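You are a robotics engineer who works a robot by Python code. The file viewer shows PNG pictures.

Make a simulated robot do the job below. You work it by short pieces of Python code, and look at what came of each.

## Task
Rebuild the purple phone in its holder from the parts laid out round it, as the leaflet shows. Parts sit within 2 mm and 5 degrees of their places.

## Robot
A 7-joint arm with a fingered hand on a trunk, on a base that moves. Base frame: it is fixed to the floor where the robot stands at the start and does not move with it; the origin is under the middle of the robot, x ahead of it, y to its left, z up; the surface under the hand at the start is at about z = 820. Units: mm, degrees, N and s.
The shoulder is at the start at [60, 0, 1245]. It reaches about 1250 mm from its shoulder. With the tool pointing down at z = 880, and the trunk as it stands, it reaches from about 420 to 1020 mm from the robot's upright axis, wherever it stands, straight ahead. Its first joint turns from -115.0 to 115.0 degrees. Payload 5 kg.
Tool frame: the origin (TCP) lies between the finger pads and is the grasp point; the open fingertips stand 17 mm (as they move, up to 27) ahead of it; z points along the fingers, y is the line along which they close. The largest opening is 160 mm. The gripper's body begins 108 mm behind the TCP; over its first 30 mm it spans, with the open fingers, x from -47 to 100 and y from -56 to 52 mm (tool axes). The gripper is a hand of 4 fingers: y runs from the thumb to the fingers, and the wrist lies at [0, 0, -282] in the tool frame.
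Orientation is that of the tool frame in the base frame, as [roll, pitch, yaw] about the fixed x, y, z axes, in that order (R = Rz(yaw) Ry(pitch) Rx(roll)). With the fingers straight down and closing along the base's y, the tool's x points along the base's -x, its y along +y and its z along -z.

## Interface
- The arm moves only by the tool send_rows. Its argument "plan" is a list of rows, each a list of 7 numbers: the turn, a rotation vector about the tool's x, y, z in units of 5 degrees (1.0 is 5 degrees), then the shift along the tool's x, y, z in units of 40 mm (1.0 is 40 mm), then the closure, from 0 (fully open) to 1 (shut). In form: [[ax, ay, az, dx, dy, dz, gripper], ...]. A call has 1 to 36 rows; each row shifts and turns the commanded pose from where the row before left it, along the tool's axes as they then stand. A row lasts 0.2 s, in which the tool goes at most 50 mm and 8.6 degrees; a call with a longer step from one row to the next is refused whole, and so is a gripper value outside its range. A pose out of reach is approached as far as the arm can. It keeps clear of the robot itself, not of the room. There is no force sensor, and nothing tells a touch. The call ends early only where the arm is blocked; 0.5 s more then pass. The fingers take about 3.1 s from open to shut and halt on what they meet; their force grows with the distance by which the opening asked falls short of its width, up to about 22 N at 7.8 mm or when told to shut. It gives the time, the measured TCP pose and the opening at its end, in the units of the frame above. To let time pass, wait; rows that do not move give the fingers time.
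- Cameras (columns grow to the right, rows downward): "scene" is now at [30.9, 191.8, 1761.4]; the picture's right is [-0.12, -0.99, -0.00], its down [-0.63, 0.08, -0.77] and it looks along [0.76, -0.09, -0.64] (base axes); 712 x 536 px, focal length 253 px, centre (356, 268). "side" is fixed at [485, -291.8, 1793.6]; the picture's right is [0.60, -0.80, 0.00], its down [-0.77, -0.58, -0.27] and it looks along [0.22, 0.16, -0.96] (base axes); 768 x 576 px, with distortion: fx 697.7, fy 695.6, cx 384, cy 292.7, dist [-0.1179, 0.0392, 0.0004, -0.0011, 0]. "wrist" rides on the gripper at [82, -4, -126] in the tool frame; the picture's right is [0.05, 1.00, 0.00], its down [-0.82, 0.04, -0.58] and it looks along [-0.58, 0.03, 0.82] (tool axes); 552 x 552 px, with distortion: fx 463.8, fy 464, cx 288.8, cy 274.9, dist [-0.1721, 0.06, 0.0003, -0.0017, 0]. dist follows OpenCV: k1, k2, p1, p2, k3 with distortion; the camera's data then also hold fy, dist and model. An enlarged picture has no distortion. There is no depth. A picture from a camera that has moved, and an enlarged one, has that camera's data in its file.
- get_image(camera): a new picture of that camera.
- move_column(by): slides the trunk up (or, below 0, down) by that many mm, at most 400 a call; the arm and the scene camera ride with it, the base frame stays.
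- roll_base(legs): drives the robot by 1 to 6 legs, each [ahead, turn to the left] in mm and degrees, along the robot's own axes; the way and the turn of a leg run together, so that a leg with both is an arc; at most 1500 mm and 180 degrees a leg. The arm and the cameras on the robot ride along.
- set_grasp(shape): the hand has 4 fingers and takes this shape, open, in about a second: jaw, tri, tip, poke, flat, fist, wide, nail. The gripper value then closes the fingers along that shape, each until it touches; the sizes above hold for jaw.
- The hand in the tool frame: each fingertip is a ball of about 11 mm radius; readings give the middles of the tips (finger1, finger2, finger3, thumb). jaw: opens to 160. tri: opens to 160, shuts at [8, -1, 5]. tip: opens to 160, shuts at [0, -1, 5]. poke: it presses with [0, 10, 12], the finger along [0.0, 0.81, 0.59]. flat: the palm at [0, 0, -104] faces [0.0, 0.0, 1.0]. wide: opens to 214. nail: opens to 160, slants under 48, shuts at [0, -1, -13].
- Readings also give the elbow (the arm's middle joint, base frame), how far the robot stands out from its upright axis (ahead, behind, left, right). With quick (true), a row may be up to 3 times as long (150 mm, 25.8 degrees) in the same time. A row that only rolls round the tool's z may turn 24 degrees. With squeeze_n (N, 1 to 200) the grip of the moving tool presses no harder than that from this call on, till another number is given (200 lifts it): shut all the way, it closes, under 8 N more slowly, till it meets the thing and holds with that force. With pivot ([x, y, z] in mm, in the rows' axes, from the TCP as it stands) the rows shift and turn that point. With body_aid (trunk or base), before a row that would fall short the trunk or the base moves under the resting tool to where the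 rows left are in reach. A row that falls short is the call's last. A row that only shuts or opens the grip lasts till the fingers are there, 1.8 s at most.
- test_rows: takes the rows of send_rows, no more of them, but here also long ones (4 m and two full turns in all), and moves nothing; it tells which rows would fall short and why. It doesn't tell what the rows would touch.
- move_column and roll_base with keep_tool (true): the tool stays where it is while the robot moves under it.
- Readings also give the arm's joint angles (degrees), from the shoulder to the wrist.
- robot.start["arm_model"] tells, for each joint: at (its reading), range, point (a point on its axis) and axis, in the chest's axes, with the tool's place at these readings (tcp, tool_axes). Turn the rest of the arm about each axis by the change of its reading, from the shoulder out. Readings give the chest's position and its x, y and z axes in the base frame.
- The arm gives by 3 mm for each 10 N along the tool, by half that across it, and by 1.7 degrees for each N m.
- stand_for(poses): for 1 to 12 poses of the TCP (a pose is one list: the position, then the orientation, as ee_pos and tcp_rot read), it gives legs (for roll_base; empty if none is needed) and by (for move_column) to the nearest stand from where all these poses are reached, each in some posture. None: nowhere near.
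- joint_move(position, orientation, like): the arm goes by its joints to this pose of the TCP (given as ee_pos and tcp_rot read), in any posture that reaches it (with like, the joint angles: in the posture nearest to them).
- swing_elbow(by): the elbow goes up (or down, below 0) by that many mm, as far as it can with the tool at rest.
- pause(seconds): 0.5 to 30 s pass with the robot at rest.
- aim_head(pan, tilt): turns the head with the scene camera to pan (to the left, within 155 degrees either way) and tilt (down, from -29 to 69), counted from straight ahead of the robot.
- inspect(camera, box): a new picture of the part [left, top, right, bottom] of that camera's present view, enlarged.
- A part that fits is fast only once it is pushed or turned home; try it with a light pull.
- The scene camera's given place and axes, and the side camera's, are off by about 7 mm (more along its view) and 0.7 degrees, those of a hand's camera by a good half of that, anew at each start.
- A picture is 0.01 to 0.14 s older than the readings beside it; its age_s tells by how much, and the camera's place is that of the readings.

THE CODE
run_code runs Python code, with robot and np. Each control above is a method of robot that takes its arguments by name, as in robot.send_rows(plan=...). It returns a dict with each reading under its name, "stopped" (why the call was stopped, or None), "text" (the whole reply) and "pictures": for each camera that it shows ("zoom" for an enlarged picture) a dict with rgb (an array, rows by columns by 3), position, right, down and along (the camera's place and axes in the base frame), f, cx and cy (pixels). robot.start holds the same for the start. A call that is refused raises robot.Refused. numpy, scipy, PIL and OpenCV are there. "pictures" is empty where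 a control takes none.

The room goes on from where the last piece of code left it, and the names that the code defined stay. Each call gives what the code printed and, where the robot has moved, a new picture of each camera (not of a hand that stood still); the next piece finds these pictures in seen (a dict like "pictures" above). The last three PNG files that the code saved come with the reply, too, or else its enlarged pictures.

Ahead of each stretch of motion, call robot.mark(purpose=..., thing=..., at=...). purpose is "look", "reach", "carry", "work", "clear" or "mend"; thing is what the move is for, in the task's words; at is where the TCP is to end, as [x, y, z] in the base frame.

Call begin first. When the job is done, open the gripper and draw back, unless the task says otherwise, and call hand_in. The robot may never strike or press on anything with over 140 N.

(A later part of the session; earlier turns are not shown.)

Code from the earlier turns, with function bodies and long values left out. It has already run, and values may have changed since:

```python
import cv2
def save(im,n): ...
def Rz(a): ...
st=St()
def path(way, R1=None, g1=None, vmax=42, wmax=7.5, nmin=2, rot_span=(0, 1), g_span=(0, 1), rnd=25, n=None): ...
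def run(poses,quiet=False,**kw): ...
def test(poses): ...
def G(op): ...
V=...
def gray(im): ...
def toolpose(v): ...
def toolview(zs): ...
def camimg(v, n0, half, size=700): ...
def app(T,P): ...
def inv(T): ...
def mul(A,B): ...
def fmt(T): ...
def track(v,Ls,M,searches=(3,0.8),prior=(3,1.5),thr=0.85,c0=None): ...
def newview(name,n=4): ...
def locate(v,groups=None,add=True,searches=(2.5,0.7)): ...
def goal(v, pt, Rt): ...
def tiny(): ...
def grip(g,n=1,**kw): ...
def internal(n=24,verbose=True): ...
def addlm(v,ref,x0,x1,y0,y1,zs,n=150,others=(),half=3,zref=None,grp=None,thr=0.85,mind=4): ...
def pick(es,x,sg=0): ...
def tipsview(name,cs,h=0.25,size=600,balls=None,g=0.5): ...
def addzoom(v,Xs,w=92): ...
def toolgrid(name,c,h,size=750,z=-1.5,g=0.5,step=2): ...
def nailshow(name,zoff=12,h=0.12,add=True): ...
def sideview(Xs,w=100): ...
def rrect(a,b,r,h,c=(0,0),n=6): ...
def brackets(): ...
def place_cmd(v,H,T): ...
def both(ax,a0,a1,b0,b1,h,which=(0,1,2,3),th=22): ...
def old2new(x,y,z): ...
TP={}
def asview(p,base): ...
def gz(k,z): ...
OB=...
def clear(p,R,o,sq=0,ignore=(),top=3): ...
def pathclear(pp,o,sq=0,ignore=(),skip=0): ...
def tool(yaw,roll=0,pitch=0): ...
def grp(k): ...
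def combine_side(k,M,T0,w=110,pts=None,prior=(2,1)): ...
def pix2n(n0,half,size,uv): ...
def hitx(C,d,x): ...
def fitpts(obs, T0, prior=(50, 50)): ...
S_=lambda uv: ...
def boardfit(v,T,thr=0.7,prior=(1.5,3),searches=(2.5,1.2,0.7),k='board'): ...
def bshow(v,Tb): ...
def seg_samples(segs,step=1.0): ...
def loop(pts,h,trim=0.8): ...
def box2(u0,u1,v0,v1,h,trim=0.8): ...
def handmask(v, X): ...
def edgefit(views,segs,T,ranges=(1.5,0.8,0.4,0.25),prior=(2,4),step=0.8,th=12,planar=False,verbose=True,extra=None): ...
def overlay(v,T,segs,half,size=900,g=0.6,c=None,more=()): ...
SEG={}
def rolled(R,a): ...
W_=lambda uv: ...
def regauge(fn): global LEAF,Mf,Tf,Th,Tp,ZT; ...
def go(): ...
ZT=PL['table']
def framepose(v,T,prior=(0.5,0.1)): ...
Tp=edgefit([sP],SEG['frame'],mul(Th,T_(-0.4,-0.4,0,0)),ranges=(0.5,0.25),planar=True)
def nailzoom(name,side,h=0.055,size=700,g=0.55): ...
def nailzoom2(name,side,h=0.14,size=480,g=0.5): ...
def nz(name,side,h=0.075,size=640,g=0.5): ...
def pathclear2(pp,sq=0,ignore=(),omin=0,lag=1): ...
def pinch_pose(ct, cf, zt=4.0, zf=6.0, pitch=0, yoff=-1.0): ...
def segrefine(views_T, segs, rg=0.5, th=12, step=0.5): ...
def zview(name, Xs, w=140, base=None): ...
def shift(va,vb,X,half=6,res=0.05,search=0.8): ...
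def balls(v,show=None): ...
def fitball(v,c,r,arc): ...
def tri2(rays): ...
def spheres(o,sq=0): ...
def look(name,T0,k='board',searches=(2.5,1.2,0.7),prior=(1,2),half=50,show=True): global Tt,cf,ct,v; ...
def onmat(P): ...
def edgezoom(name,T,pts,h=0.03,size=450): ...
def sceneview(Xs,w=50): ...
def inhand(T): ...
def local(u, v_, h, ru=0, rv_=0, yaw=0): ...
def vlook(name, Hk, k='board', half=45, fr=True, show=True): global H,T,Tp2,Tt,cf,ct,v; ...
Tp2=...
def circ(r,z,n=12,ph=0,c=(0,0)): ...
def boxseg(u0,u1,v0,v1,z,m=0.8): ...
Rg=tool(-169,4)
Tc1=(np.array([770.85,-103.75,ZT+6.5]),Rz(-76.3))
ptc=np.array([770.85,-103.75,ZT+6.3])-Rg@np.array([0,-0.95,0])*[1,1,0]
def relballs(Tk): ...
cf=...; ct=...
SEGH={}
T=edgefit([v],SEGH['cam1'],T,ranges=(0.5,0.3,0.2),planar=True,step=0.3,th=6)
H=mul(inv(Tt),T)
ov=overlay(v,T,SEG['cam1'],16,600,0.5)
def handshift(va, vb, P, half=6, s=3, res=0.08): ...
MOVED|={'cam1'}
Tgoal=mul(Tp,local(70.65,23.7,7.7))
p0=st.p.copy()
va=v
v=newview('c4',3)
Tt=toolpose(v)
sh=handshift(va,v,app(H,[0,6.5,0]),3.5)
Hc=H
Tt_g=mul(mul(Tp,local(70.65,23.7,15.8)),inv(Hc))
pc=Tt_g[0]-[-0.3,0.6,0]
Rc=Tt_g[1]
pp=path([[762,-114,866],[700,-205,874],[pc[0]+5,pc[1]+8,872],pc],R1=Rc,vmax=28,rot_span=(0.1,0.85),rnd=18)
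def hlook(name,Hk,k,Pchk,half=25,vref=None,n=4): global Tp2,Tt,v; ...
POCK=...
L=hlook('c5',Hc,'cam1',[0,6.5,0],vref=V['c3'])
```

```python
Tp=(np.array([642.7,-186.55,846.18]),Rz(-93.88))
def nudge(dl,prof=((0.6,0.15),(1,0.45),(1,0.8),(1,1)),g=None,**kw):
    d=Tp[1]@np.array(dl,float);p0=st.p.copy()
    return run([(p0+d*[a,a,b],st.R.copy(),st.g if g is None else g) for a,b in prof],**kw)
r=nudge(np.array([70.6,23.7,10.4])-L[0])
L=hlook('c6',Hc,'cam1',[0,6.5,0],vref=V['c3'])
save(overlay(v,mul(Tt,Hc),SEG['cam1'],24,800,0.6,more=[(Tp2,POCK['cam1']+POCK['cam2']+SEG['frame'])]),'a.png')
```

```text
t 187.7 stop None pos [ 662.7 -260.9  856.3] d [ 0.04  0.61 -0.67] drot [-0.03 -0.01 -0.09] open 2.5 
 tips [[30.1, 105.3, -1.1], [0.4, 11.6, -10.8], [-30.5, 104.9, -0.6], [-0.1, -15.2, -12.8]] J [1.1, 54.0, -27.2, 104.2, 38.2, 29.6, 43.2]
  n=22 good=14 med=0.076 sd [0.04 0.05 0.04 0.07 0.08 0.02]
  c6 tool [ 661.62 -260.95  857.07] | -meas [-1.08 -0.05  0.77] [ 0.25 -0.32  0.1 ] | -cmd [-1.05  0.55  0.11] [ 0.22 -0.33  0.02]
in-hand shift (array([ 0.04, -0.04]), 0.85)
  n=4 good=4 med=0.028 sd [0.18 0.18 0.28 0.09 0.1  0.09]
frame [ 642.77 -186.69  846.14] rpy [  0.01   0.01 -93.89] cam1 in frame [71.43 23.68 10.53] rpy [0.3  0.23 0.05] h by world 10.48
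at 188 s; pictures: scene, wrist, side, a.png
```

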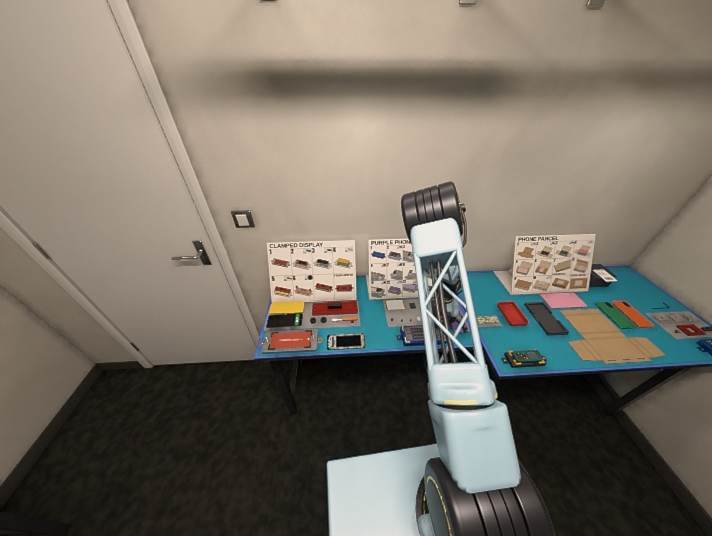

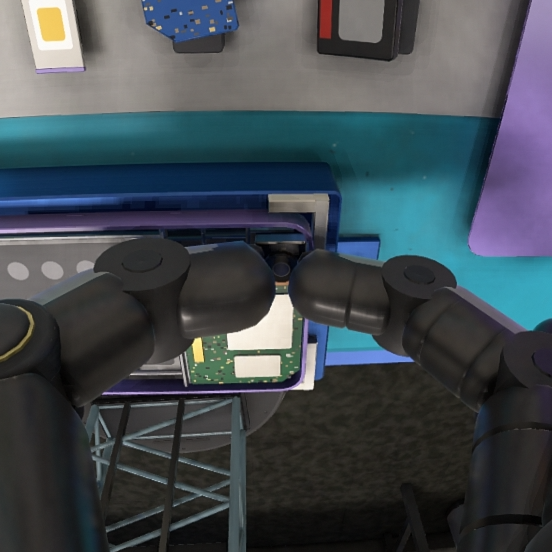

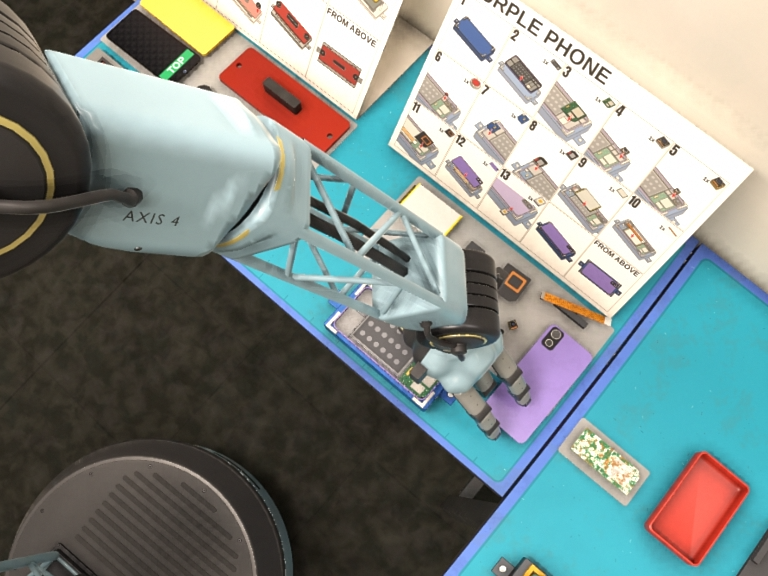

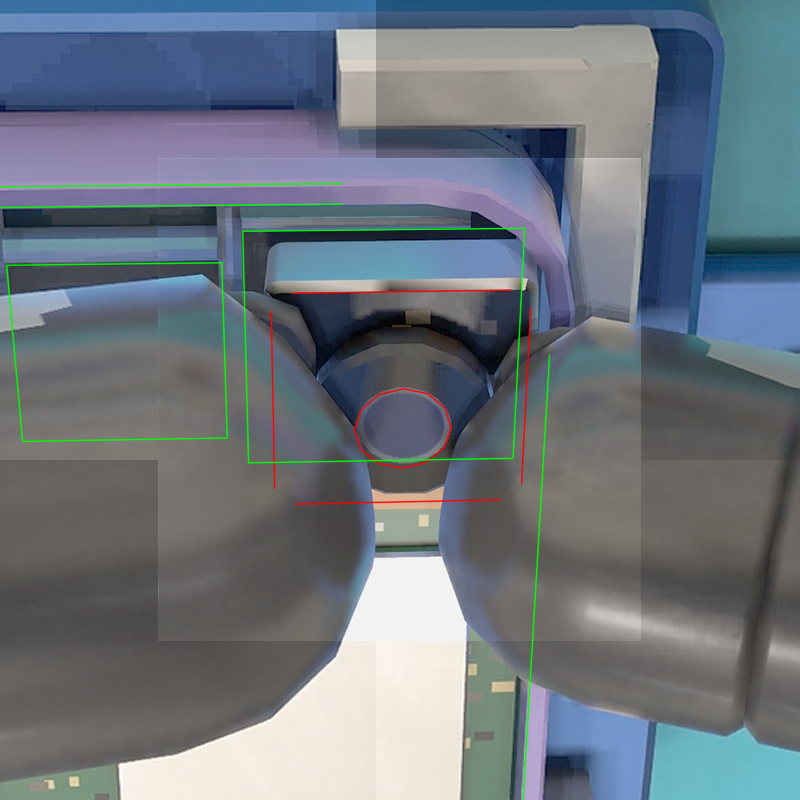

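```python
r=nudge([-0.9,0,-0.3],prof=((1,1),))
L=hlook('c7',Hc,'cam1',[0,6.5,0],vref=V['c3'],n=3)
if abs(L[0][0]-70.65)<0.4 and abs(L[0][1]-23.7)<0.45:
    r=nudge([0,0,8.2-L[0][2]],prof=((1,0.4),(1,0.8),(1,1)))
    L=hlook('c8',Hc,'cam1',[0,6.5,0],vref=V['c3'],n=3)
save(overlay(v,mul(Tt,Hc),SEG['cam1'],24,800,0.6,more=[(Tp2,POCK['cam1']+POCK['cam2']+SEG['frame'])]),'a.png')
```

```text
t 188.1 stop None pos [ 661.6 -260.7  857. ] d [-1.12 -0.09  0.33] drot [-0.03 -0.01 -0.09] open 2.5 
 tips [[30.1, 105.3, -1.1], [0.4, 11.6, -10.8], [-30.5, 104.9, -0.6], [-0.1, -15.2, -12.8]] J [1.1, 54.0, -27.2, 104.3, 38.2, 29.5, 43.3]
  n=24 good=15 med=0.111 sd [0.04 0.04 0.05 0.06 0.08 0.02]
  c7 tool [ 662.06 -259.98  856.86] | -meas [ 0.46  0.72 -0.14] [ 0.19 -0.13  0.18] | -cmd [-0.66  0.62  0.2 ] [ 0.16 -0.14  0.09]
in-hand shift (array([-0.04, -0.04]), 0.85)
  n=5 good=5 med=0.029 sd [0.08 0.07 0.12 0.09 0.09 0.07]
frame [ 643.23 -186.69  846.07] rpy [ -0.06  -0.05 -93.93] cam1 in frame [70.45 23.64 10.33] rpy [0.19 0.23 0.17] h by world 10.27
t 188.8 stop None pos [ 661.  -259.4  855.7] d [-1.72  1.21  1.17] drot [-0.03 -0.01 -0.09] open 2.5 
 tips [[30.1, 105.3, -1.1], [0.4, 11.6, -10.8], [-30.5, 104.9, -0.6], [-0.1, -15.2, -12.8]] J [1.1, 54.1, -27.1, 104.2, 38.3, 29.4, 43.2]
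  n=25 good=16 med=0.094 sd [0.04 0.04 0.05 0.05 0.07 0.02]
  c8 tool [ 661.99 -259.86  855.22] | -meas [ 0.99 -0.46 -0.48] [ 0.24 -0.17  0.12] | -cmd [-0.73  0.75  0.69] [ 0.22 -0.17  0.04]
in-hand shift (array([-0.04, -0.04]), 0.89)
  n=5 good=5 med=0.013 sd [0.08 0.07 0.12 0.09 0.09 0.07]
frame [ 643.22 -186.65  846.09] rpy [ -0.03  -0.04 -93.91] cam1 in frame [70.38 23.55  8.68] rpy [0.19 0.26 0.1 ] h by world 8.62
at 189 s; pictures: scene, wrist, side, a.png
```

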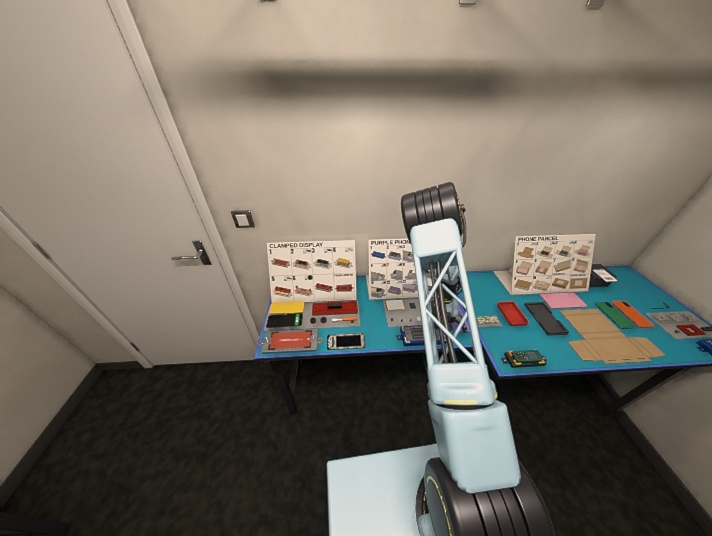

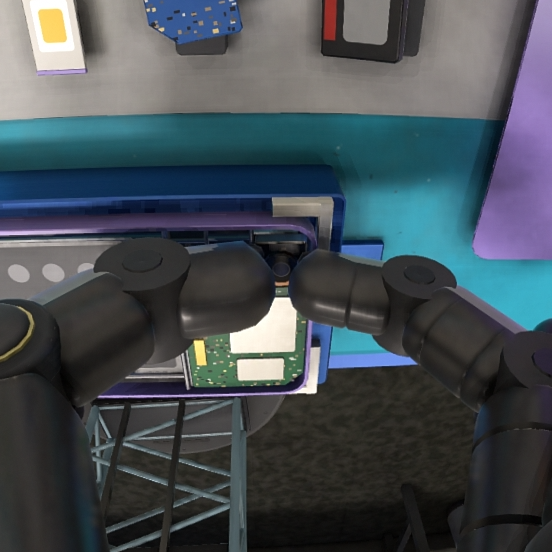

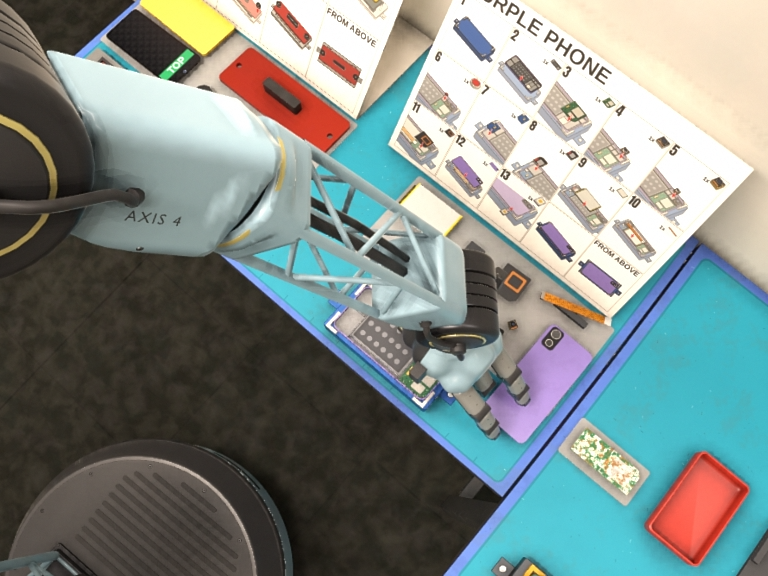

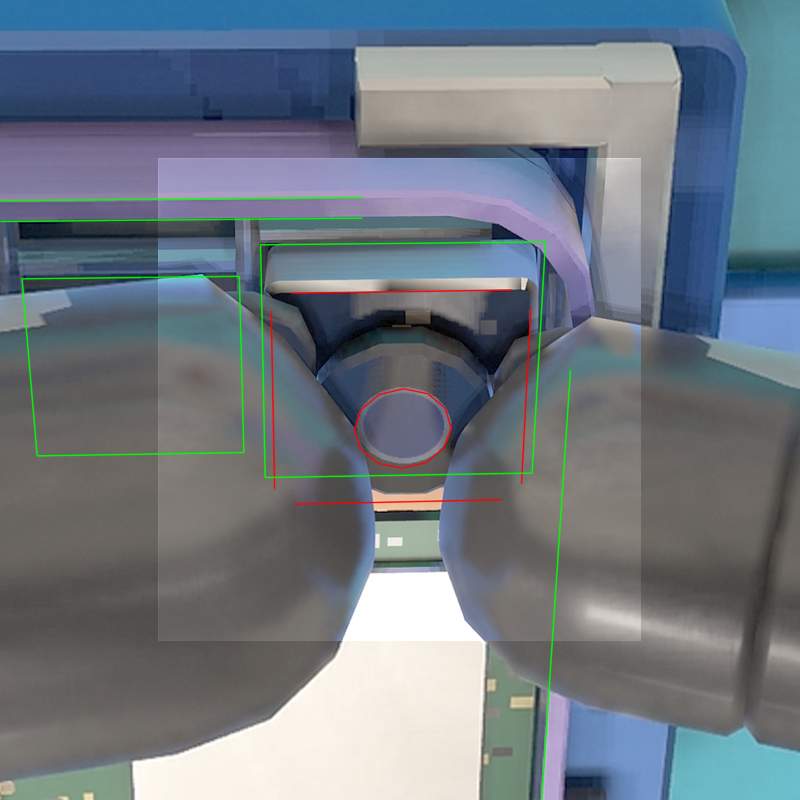

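```python
robot.mark(purpose='work',thing='big camera',at=list(st.p+[0,0,-3]))
r=nudge([0,0,-4.0],prof=((1,0.3),(1,0.65),(1,0.9),(1,1),(1,1.003)))
L=hlook('c9',Hc,'cam1',[0,6.5,0],vref=V['c3'],n=3);ct,cf=balls(v)
ia=overlay(v,mul(Tt,Hc),SEG['cam1'],20,700,0.6,more=[(Tp2,POCK['cam1'])])
r=nudge([0,0,5.0],prof=((1,0.3),(1,0.65),(1,0.9),(1,1)))
L=hlook('c10',Hc,'cam1',[0,6.5,0],vref=V['c3'],n=3);ct,cf=balls(v)
save(np.hstack([ia,overlay(v,mul(Tt,Hc),SEG['cam1'],20,700,0.6,more=[(Tp2,POCK['cam1'])])]),'a.png')
```

```text
t 189.9 stop None pos [ 661.4 -259.   853. ] d [-1.32  1.61  2.48] drot [-0.03 -0.01 -0.09] open 3.2 
 tips [[30.1, 105.3, -1.1], [0.1, 11.8, -11.6], [-30.5, 104.9, -0.6], [0.6, -15.3, -13.9]] J [1.2, 54.3, -27.0, 104.2, 38.4, 29.2, 43.2]
  n=26 good=16 med=0.106 sd [0.03 0.04 0.04 0.05 0.07 0.02]
  c9 tool [ 661.91 -259.75  853.13] | -meas [ 0.51 -0.75  0.13] [ 0.32 -0.31  0.06] | -cmd [-0.81  0.86  2.61] [ 0.29 -0.32 -0.02]
in-hand shift (array([0.12, 0.36]), 0.84)
  n=5 good=5 med=0.034 sd [0.08 0.07 0.11 0.09 0.09 0.07]
frame [ 643.4  -186.68  845.98] rpy [ -0.01   0.03 -93.89] cam1 in frame [70.26 23.26  6.77] rpy [0.31 0.29 0.01] h by world 6.53
  thumb [  0.   -15.42 -13.44] read [  0.6 -15.3 -13.9] finger [  0.    12.15 -11.3 ] read [  0.1  11.8 -11.6]
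t 190.8 stop None pos [ 662.5 -259.3  855.1] d [-0.22  1.31 -0.42] drot [-0.03 -0.01 -0.09] open 2.7 
 tips [[30.1, 105.3, -1.1], [0.5, 12.2, -10.9], [-30.5, 104.9, -0.6], [0.6, -15.3, -13.9]] J [1.1, 54.2, -27.1, 104.2, 38.2, 29.5, 43.3]
  n=25 good=17 med=0.091 sd [0.04 0.04 0.05 0.05 0.07 0.01]
  c10 tool [ 662.12 -259.57  854.81] | -meas [-0.38 -0.27 -0.29] [ 0.08 -0.28  0.11] | -cmd [-0.6   1.04 -0.7 ] [ 0.05 -0.28  0.03]
in-hand shift (array([0.12, 0.12]), 0.83)
  n=4 good=4 med=0.058 sd [0.19 0.19 0.29 0.1  0.1  0.09]
frame [ 643.2  -186.33  846.16] rpy [ -0.01  -0.02 -93.89] cam1 in frame [70.4  23.69  8.2 ] rpy [0.29 0.09 0.07] h by world 8.21
  thumb [  0.   -15.32 -13.26] read [  0.6 -15.3 -13.9] finger [  0.   12.2 -11.1] read [  0.5  12.2 -10.9]
at 191 s; pictures: scene, wrist, side, a.png
```

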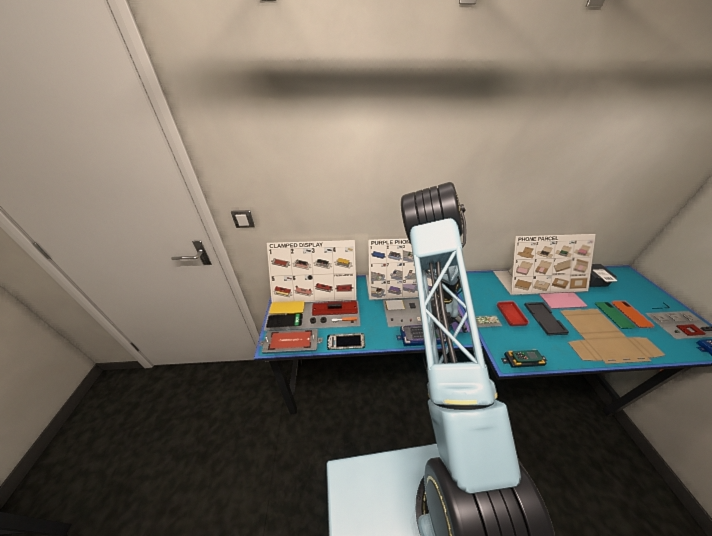

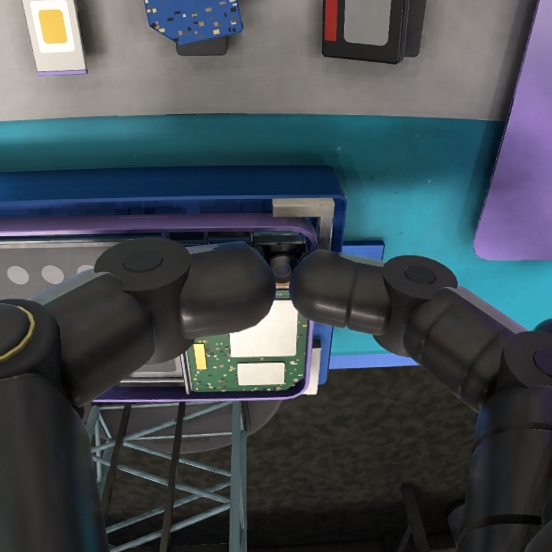

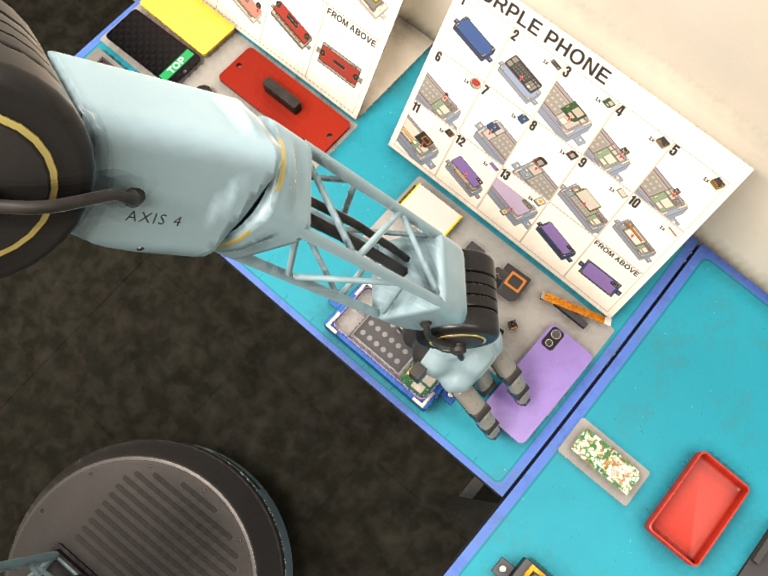

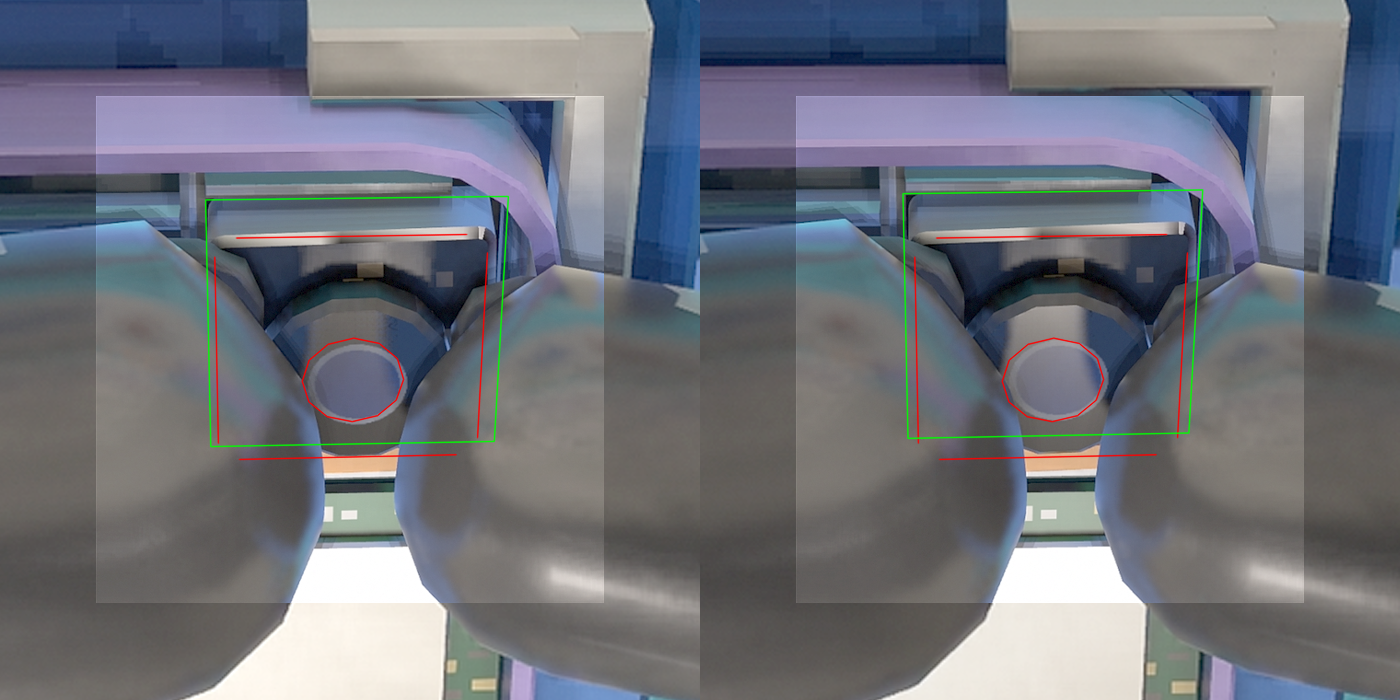

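```python
Tp=(np.array([643.2,-186.5,846.18]),Rz(-93.89))
robot.mark(purpose='clear',thing='big camera',at=list(st.p+[0,0,15]))
p0=st.p.copy()
ps=[(p0+[0,0,-1.2],st.R.copy(),1.0),(p0+[0,0,-2.1],st.R.copy(),1.0)]+[(p0+[0,0,-2.1+0.01*k],st.R.copy(),G(9)) for k in range(1,4)]
r=run(ps,quiet=True)
Rg=tool(-180,8);Tc2=(np.array([769.2,-303.0,ZT+6.5]),Rz(-36))
ptc=np.r_[Tc2[0][:2],ZT+6.3]-Rg@np.array([0,-0.95,0])*[1,1,0]
OB.pop('cam1');print(clear(ptc,Rg,9,top=5,ignore=('cam2',)),clear(ptc,Rg,0,sq=4,top=5,ignore=('cam2',)))
robot.mark(purpose='reach',thing='small camera',at=list(ptc))
pc=ptc+[0,-0.5,17]
pp=path([[st.p[0]+1,st.p[1],870],[720,-285,872],[pc[0]-2,pc[1]+1,858],pc],R1=Rg,vmax=26,rot_span=(0.2,0.9),rnd=15)
pathclear2(pp[1:],ignore=());test(pp)
r=run(pp)
v=newview('d1');locate(v);Tt=toolpose(v);ct,cf=balls(v);addzoom(v,[Tc2[0]])
SEG['cam2']=boxseg(-5.6,5.6,-5.6,5.6,0,1.0)+circ(1.95,3.05)
sv=sideview([app(Tp,[62,15,6])],60)
save(np.hstack([overlay(v,Tc2,SEG['cam2']+circ(3.6,3.05),20,700),overlay(sv,mul(Tp,local(70.5,23.6,7.5)),SEG['cam1'],25,700,0.8)]),'a.png')
```

```text
[(-3.0, 'tk', 'sub'), (0.5, 'tk', 'spk'), (1.2, 'ttip', 'spk'), (4.2, 'tk', 'table'), (8.4, 'fk', 'back')] [(0.3, 'tk', 'spk'), (0.5, 'spare', 'back'), (1.1, 'tk', 'sub'), (1.2, 'ttip', 'spk'), (4.8, 'tk', 'table')]
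path min [((7.5, 'ttip', 'spk'), 7), ((10.7, 'ttip', 'spk'), 6), ((12.8, 'ttip', 'frame'), 0), ((16.2, 'ttip', 'frame'), 1)] rows 8
every row is in reach
fingertips at the last pose, as now bent (base frame): [[799.0, -416.0, 865.0], [769.0, -317.0, 857.0], [739.0, -415.0, 865.0], [769.0, -285.0, 855.0]]
t 194.8 stop None pos [ 769.4 -304.1  843.1] d [ 0.2   0.34 -0.49] drot [ 0.1 -0.  -0.1] open 8.2 
 tips [[30.0, 125.1, -14.8], [0.3, 15.3, -11.1], [-31.1, 124.5, -14.9], [0.7, -16.7, -13.7]] J [0.9, 63.5, -30.7, 84.9, 33.2, 37.6, 47.9]
  n=37 good=30 med=0.074 sd [0.02 0.02 0.03 0.03 0.01 0.01]
  d1 tool [ 769.81 -304.01  844.18] | -meas [0.41 0.09 1.08] [-0.14 -0.13  0.03] | -cmd [0.61 0.43 0.59] [-0.04 -0.13 -0.07]
  thumb [  0.   -17.51 -13.52] read [  0.7 -16.7 -13.7] finger [  0.    15.59 -10.99] read [  0.3  15.3 -11.1]
at 195 s; pictures: scene, wrist, side, a.png
```

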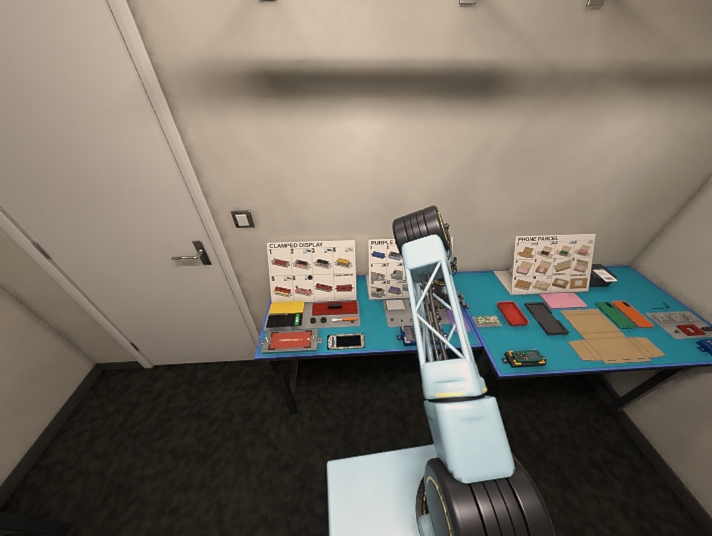

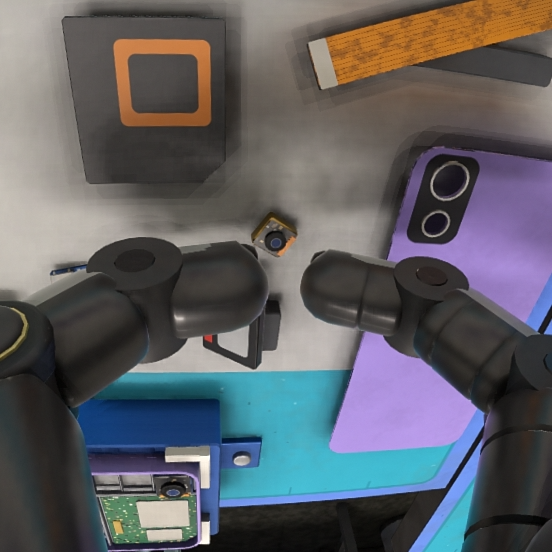

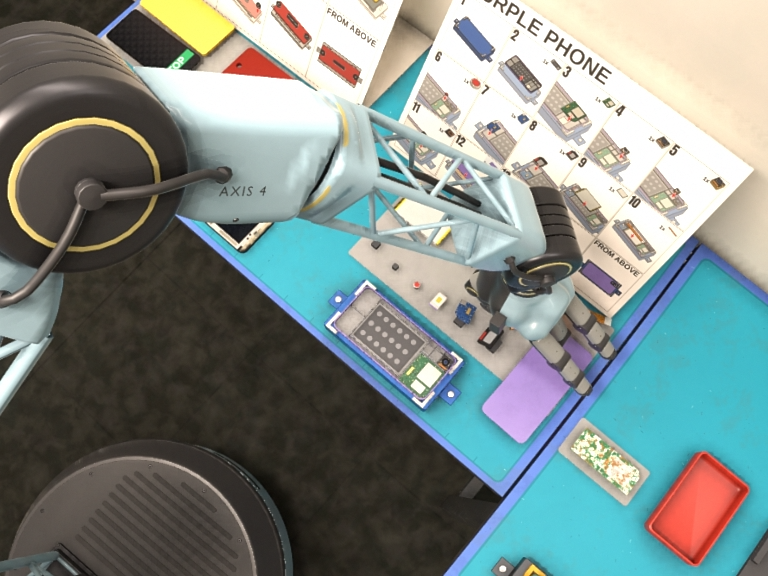

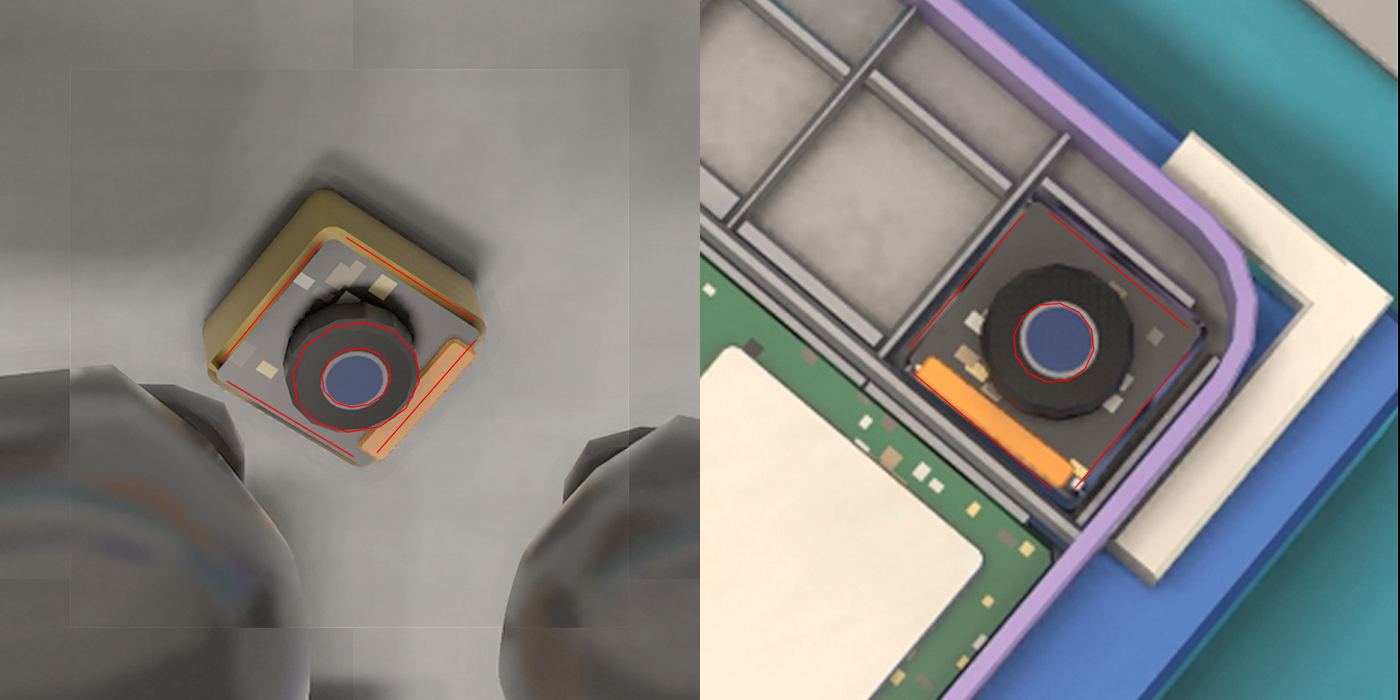

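```python
SEG['cam2']=boxseg(-5.55,5.55,-5.55,5.55,0,1.0)[1:]+circ(2.05,3.05)
sv=sideview([Tc2[0]],60)
Tc2=edgefit([v],SEG['cam2'],Tc2,ranges=(0.5,0.3,0.2),planar=True,step=0.3,th=8);print(fmt(Tc2));TP['cam2']=Tc2
ptc=np.r_[Tc2[0][:2],ZT+6.6]-Rg@np.array([0,-1.1,0])*[1,1,0]
pc=ptc-[0.3,0.4,0.6]
r=run(path([pc],n=7,g1=G(5.5),g_span=(0,0.3)))
v=newview('d2');locate(v);Tt=toolpose(v);ct,cf=balls(v);relballs(Tc2);print('TCP h',Tt[0][2]-ZT)
ia=overlay(v,Tc2,SEG['cam2'],14,600,0.5)
if 6.15<Tt[0][2]-ZT<7.05:
    p0=st.p.copy()
    r=run([(p0+[0,0,0.005*k],st.R.copy(),1.0) for k in range(1,6)],squeeze_n=4)
    v=newview('d3');locate(v);Tt=toolpose(v);addzoom(v,[Tc2[0]]);ct,cf=balls(v);relballs(Tc2)
    ia=np.hstack([ia,overlay(v,Tc2,SEG['cam2'],14,600,0.5)])
save(ia,'a.png')
```

```text
edgefit n [117] inl [105] sd [0.02 0.02 2.   4.   4.   0.3 ]
[ 768.86 -302.96  826.79] rpy [  0.     0.   -36.24]
t 196.7 stop None pos [ 768.3 -304.8  827.1] d [-0.26 -0.36  0.81] drot [ 0.1 -0.  -0.1] open 5.1 
 tips [[30.1, 123.1, -13.0], [0.4, 12.8, -10.7], [-30.3, 119.9, -11.5], [-0.6, -15.3, -13.7]] J [1.4, 64.8, -30.0, 84.5, 33.6, 36.6, 47.8]
  n=34 good=24 med=0.056 sd [0.02 0.01 0.03 0.03 0.01 0.01]
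  d2 tool [ 768.65 -304.13  827.1 ] | -meas [ 0.35  0.67 -0.  ] [-0.07 -0.15  0.01] | -cmd [0.1  0.31 0.8 ] [ 0.03 -0.16 -0.09]
  thumb [  0.   -15.95 -13.53] read [ -0.6 -15.3 -13.7] finger [  0.    13.72 -11.09] read [  0.4  12.8 -10.7]
thumb in part [-9.92 13.18 11.49] finger [  7.61 -10.82  13.18]
TCP h 6.803808323722137
t 198.1 stop None pos [ 768.4 -304.9  827.3] d [-0.16 -0.46  0.98] drot [ 0.1 -0.  -0.1] open 0.0 
 tips [[30.1, 108.5, -2.5], [-0.7, 9.3, -10.8], [-30.0, 109.2, -2.4], [-0.1, -12.7, -14.0]] J [1.4, 64.8, -30.0, 84.5, 33.6, 36.6, 47.8]
  n=35 good=27 med=0.058 sd [0.02 0.01 0.03 0.03 0.01 0.01]
  d3 tool [ 768.72 -304.23  827.34] | -meas [0.32 0.67 0.04] [-0.07 -0.18  0.01] | -cmd [0.16 0.21 1.03] [ 0.03 -0.18 -0.09]
  thumb [  0.   -13.75 -13.41] read [ -0.1 -12.7 -14. ] finger [  0.   10.5 -11. ] read [ -0.7   9.3 -10.8]
thumb in part [-8.52 11.37 11.92] finger [ 5.85 -8.3  12.91]
at 198 s; pictures: scene, wrist, side, a.png
```

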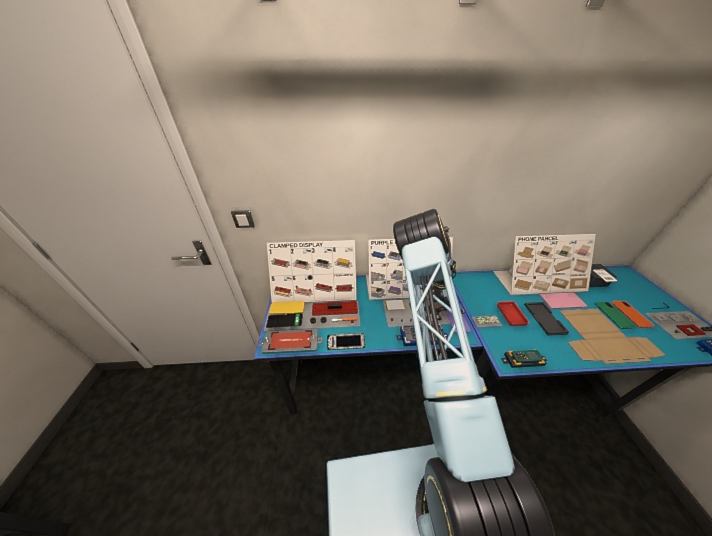

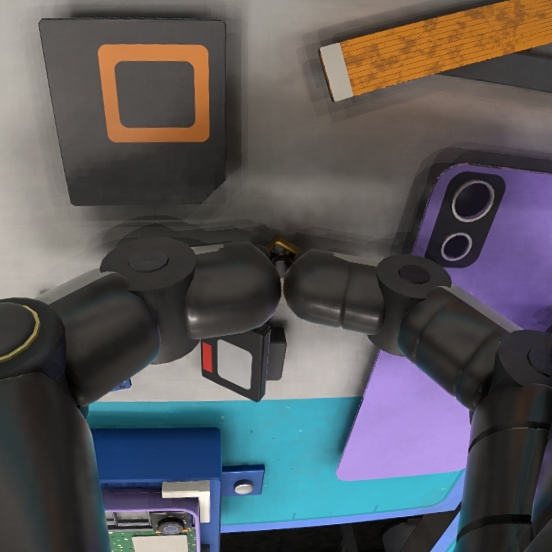

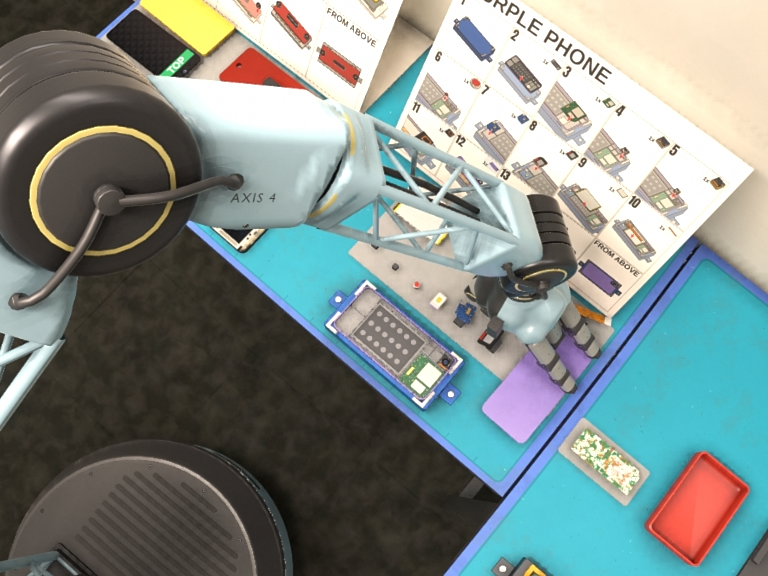

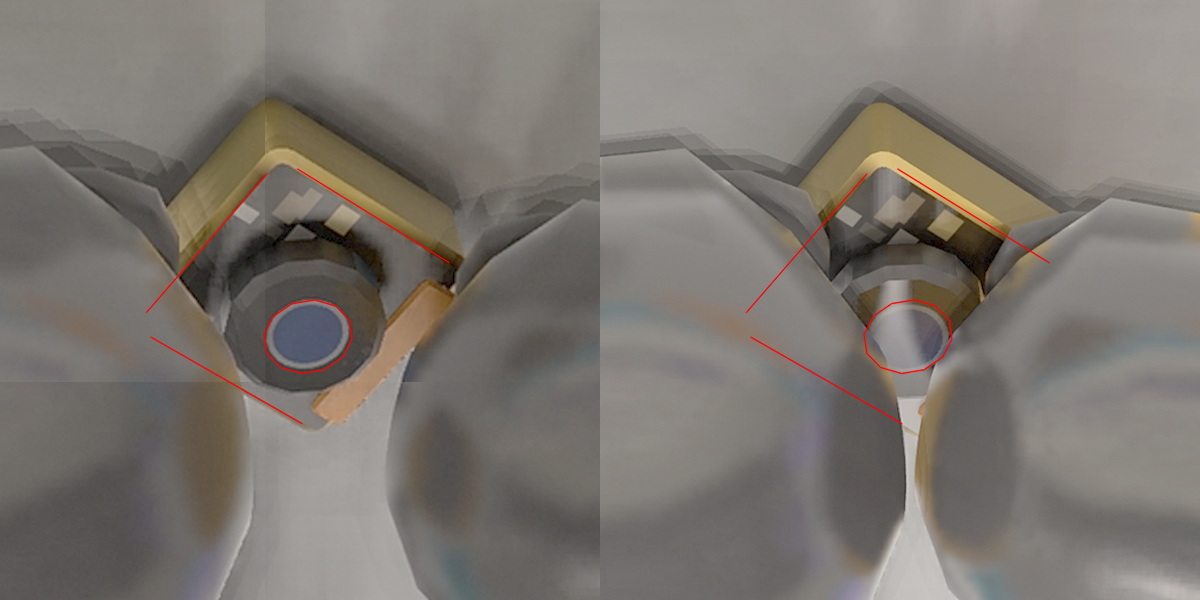

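```python
PH={'rim+v':(-82,82,36.47,37.85,9.4),'rim-v':(-82,82,-37.85,-36.47,9.4),'rim+u':(80.45,81.8,-38,38,9.4),'rim-u':(-81.8,-80.45,-38,38,9.4),
    'floor':(-81,81,-37,37,2.6),'xrib':(33.9,36,-36.5,36.5,6.9),'lrib':(36,80.5,13.5,15.3,6.2),'board':(36.5,80,-36,13,6.0),'can':(52.5,76.5,-16.5,9.6,7.0),'can2':(54.5,72.5,-31.5,-19.5,7.0),'conn':(39.4,43.2,-22.7,-9.8,7.0),
    'cam1':(62.8,78.4,15.8,31.4,7.5),'lens1':('c',70.6,23.6,5.4,10.6),'ribs':(36,62,15,37,4.85),'xrib2':(-55.5,-53.5,-36.5,36.5,6.9),'holder':(-91,91,-43.2,43.2,0),'brk':(72,87,28,43,4.7)}
def phclear(Tl,ct,cf,top=4,skip=()):
    # Tl: tool in the phone frame; finger and thumb as chains of balls
    out=[]
    for nm,c,d,r0,r1,Lk in (('t',ct,[0,-0.96,-0.28],13,14.4,22),('f',cf,[0,0.944,-0.33],11,11.5,24)):
        for w in np.linspace(0,1,12):
            P=app(Tl,np.array(c)+np.array(d)*Lk*w);rr=r0+(r1-r0)*w
            for k,b in PH.items():
                if k in skip: continue
                if b[0]=='c': dd=np.hypot(max(np.hypot(P[0]-b[1],P[1]-b[2])-b[3],0),max(P[2]-b[4],0))
                else: dd=np.linalg.norm([max(b[0]-P[0],P[0]-b[1],0),max(b[2]-P[1],P[1]-b[3],0),max(P[2]-b[4],0)])
                out.append((round(float(dd-rr),2),nm,k))
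    out.sort();res=[];s_=set()
    for o in out:
        if o[1:] not in s_: s_.add(o[1:]);res.append(o)
    return res[:top]
print('check on cam1 push',phclear(mul(inv(Tp),toolpose(V['c9'])),[0,-15.42,-13.44],[0,12.15,-11.3],skip=('cam1','lens1')))
Hc=mul(inv(Tt),(Tc2[0]+[-0.15,0,0.1],Tc2[1]));print(fmt(Hc))
def held_pose(R,Hk,Pk,Pl):
    # tool pose with orientation R that puts part point Pk on phone point Pl
    return (app(Tp,np.array(Pl,float))-R@app(Hk,np.array(Pk,float)),R)
for ro in (8,4,2,0,-2):
    R_=tool(-237.65,ro);Tq=held_pose(R_,Hc,[0,0,-5.1],[54.5,23.6,4.5]);Lq=mul(inv(Tp),mul(Tq,Hc))
    print(ro,phclear(mul(inv(Tp),Tq),ct,cf),fmt(Lq))
```

```text
check on cam1 push [(-1.26, 'f', 'rim+u'), (1.47, 't', 'ribs'), (2.26, 't', 'xrib'), (2.73, 't', 'lrib')]
[-0.02 -1.33  0.27] rpy [-173.65   -4.83   35.87]
8 [(-0.9, 't', 'rim+v'), (3.03, 'f', 'lens1'), (3.57, 't', 'ribs'), (3.69, 't', 'xrib')] [54.51 23.61  9.6 ] rpy [-0.13  0.12  0.09]
4 [(0.18, 't', 'rim+v'), (2.47, 'f', 'lens1'), (3.31, 'f', 'cam1'), (4.44, 'f', 'can')] [54.72 23.32  9.59] rpy [3.1  2.48 0.17]
2 [(0.72, 't', 'rim+v'), (2.19, 'f', 'lens1'), (2.93, 'f', 'cam1'), (3.91, 'f', 'can')] [54.83 23.18  9.57] rpy [4.72 3.66 0.25]
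0 [(1.24, 't', 'rim+v'), (1.92, 'f', 'lens1'), (2.55, 'f', 'cam1'), (3.37, 'f', 'can')] [54.93 23.04  9.55] rpy [6.35 4.83 0.37]
-2 [(1.66, 'f', 'lens1'), (1.76, 't', 'rim+v'), (2.18, 'f', 'cam1'), (2.82, 'f', 'can')] [55.03 22.9   9.52] rpy [7.98 6.   0.53]
at 198 s; pictures: none, as the robot has not moved
```

```python
R_=tool(-237.75,3);Tq=held_pose(R_,Hc,[0,0,-5.1],[54.5,23.6,4.0])
robot.mark(purpose='carry',thing='small camera',at=list(Tq[0]))
p0=st.p.copy();va=V['d3']
r=run([(p0+[0,0,d],st.R.copy(),1.0) for d in (1.5,5,11,17,21)],quiet=True)
v=newview('d4',2);addzoom(v,[app(toolpose(v),Hc[0])])
sh=handshift(va,v,app(Hc,[3.8,3.8,0]),2.5);print(sh)
if sh[1]>0.6 and np.abs(sh[0]).max()<0.5:
    pc=Tq[0]+[0,0,6.5]-[-0.6,0.8,0.2]
    pp=path([[762,-298,866],[705,-265,874],[pc[0]+6,pc[1]-3,871],pc],R1=R_,vmax=26,rot_span=(0.0,0.9),rnd=15)
    pathclear2(pp,sq=4,omin=0,ignore=('cam2',));test(pp)
    r=run(pp)
    L=hlook('d5',Hc,'cam2',[3.8,3.8,0],vref=va);print('bottom centre',np.round(app(L,[0,0,-5.1]),2))
save(overlay(v,mul(toolpose(v),Hc),SEG['cam2'],30,900,0.6,more=[(Tp2,POCK['cam1']+POCK['cam2']+POCK['motor']+SEG['frame'])]),'a.png')
```

```text
(array([-0.04, -0.04]), 0.89)
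path min [((6.6, 'ttip', 'frame'), 12), ((8.5, 'ttip', 'frame'), 11), ((11.9, 'ttip', 'spk'), 0), ((13.2, 'ttip', 'frame'), 10)] rows 13
every row is in reach
fingertips at the last pose, as now bent (base frame): [[586.0, -327.0, 870.0], [654.0, -249.0, 874.0], [555.0, -276.0, 870.0], [673.0, -236.0, 876.0]]
t 202.3 stop None pos [ 661.7 -243.8  862. ] d [-0.48  0.44  0.1 ] drot [ 0.14 -0.03 -0.05] open 0.0 
 tips [[30.1, 108.5, -2.5], [-0.7, 9.3, -10.8], [-29.4, 108.6, -2.3], [-0.1, -12.7, -14.0]] J [-7.6, 58.2, -38.9, 103.0, 50.9, 40.2, 87.7]
  n=37 good=25 med=0.068 sd [0.05 0.04 0.06 0.05 0.07 0.01]
  d5 tool [ 662.1  -243.46  862.43] | -meas [0.4  0.34 0.43] [-0.12 -0.19  0.03] | -cmd [-0.08  0.78  0.53] [ 0.02 -0.22 -0.02]
in-hand shift (array([-0.04, -0.04]), 0.77)
  n=35 good=33 med=0.018 sd [0.04 0.07 0.08 0.04 0.05 0.03]
frame [ 643.46 -186.61  845.81] rpy [  0.19  -0.06 -93.88] cam2 in frame [54.69 23.55 16.15] rpy [3.94 3.16 0.08] h by world 15.92
bottom centre [54.41 23.9  11.07]
at 202 s; pictures: scene, wrist, side, a.png
```

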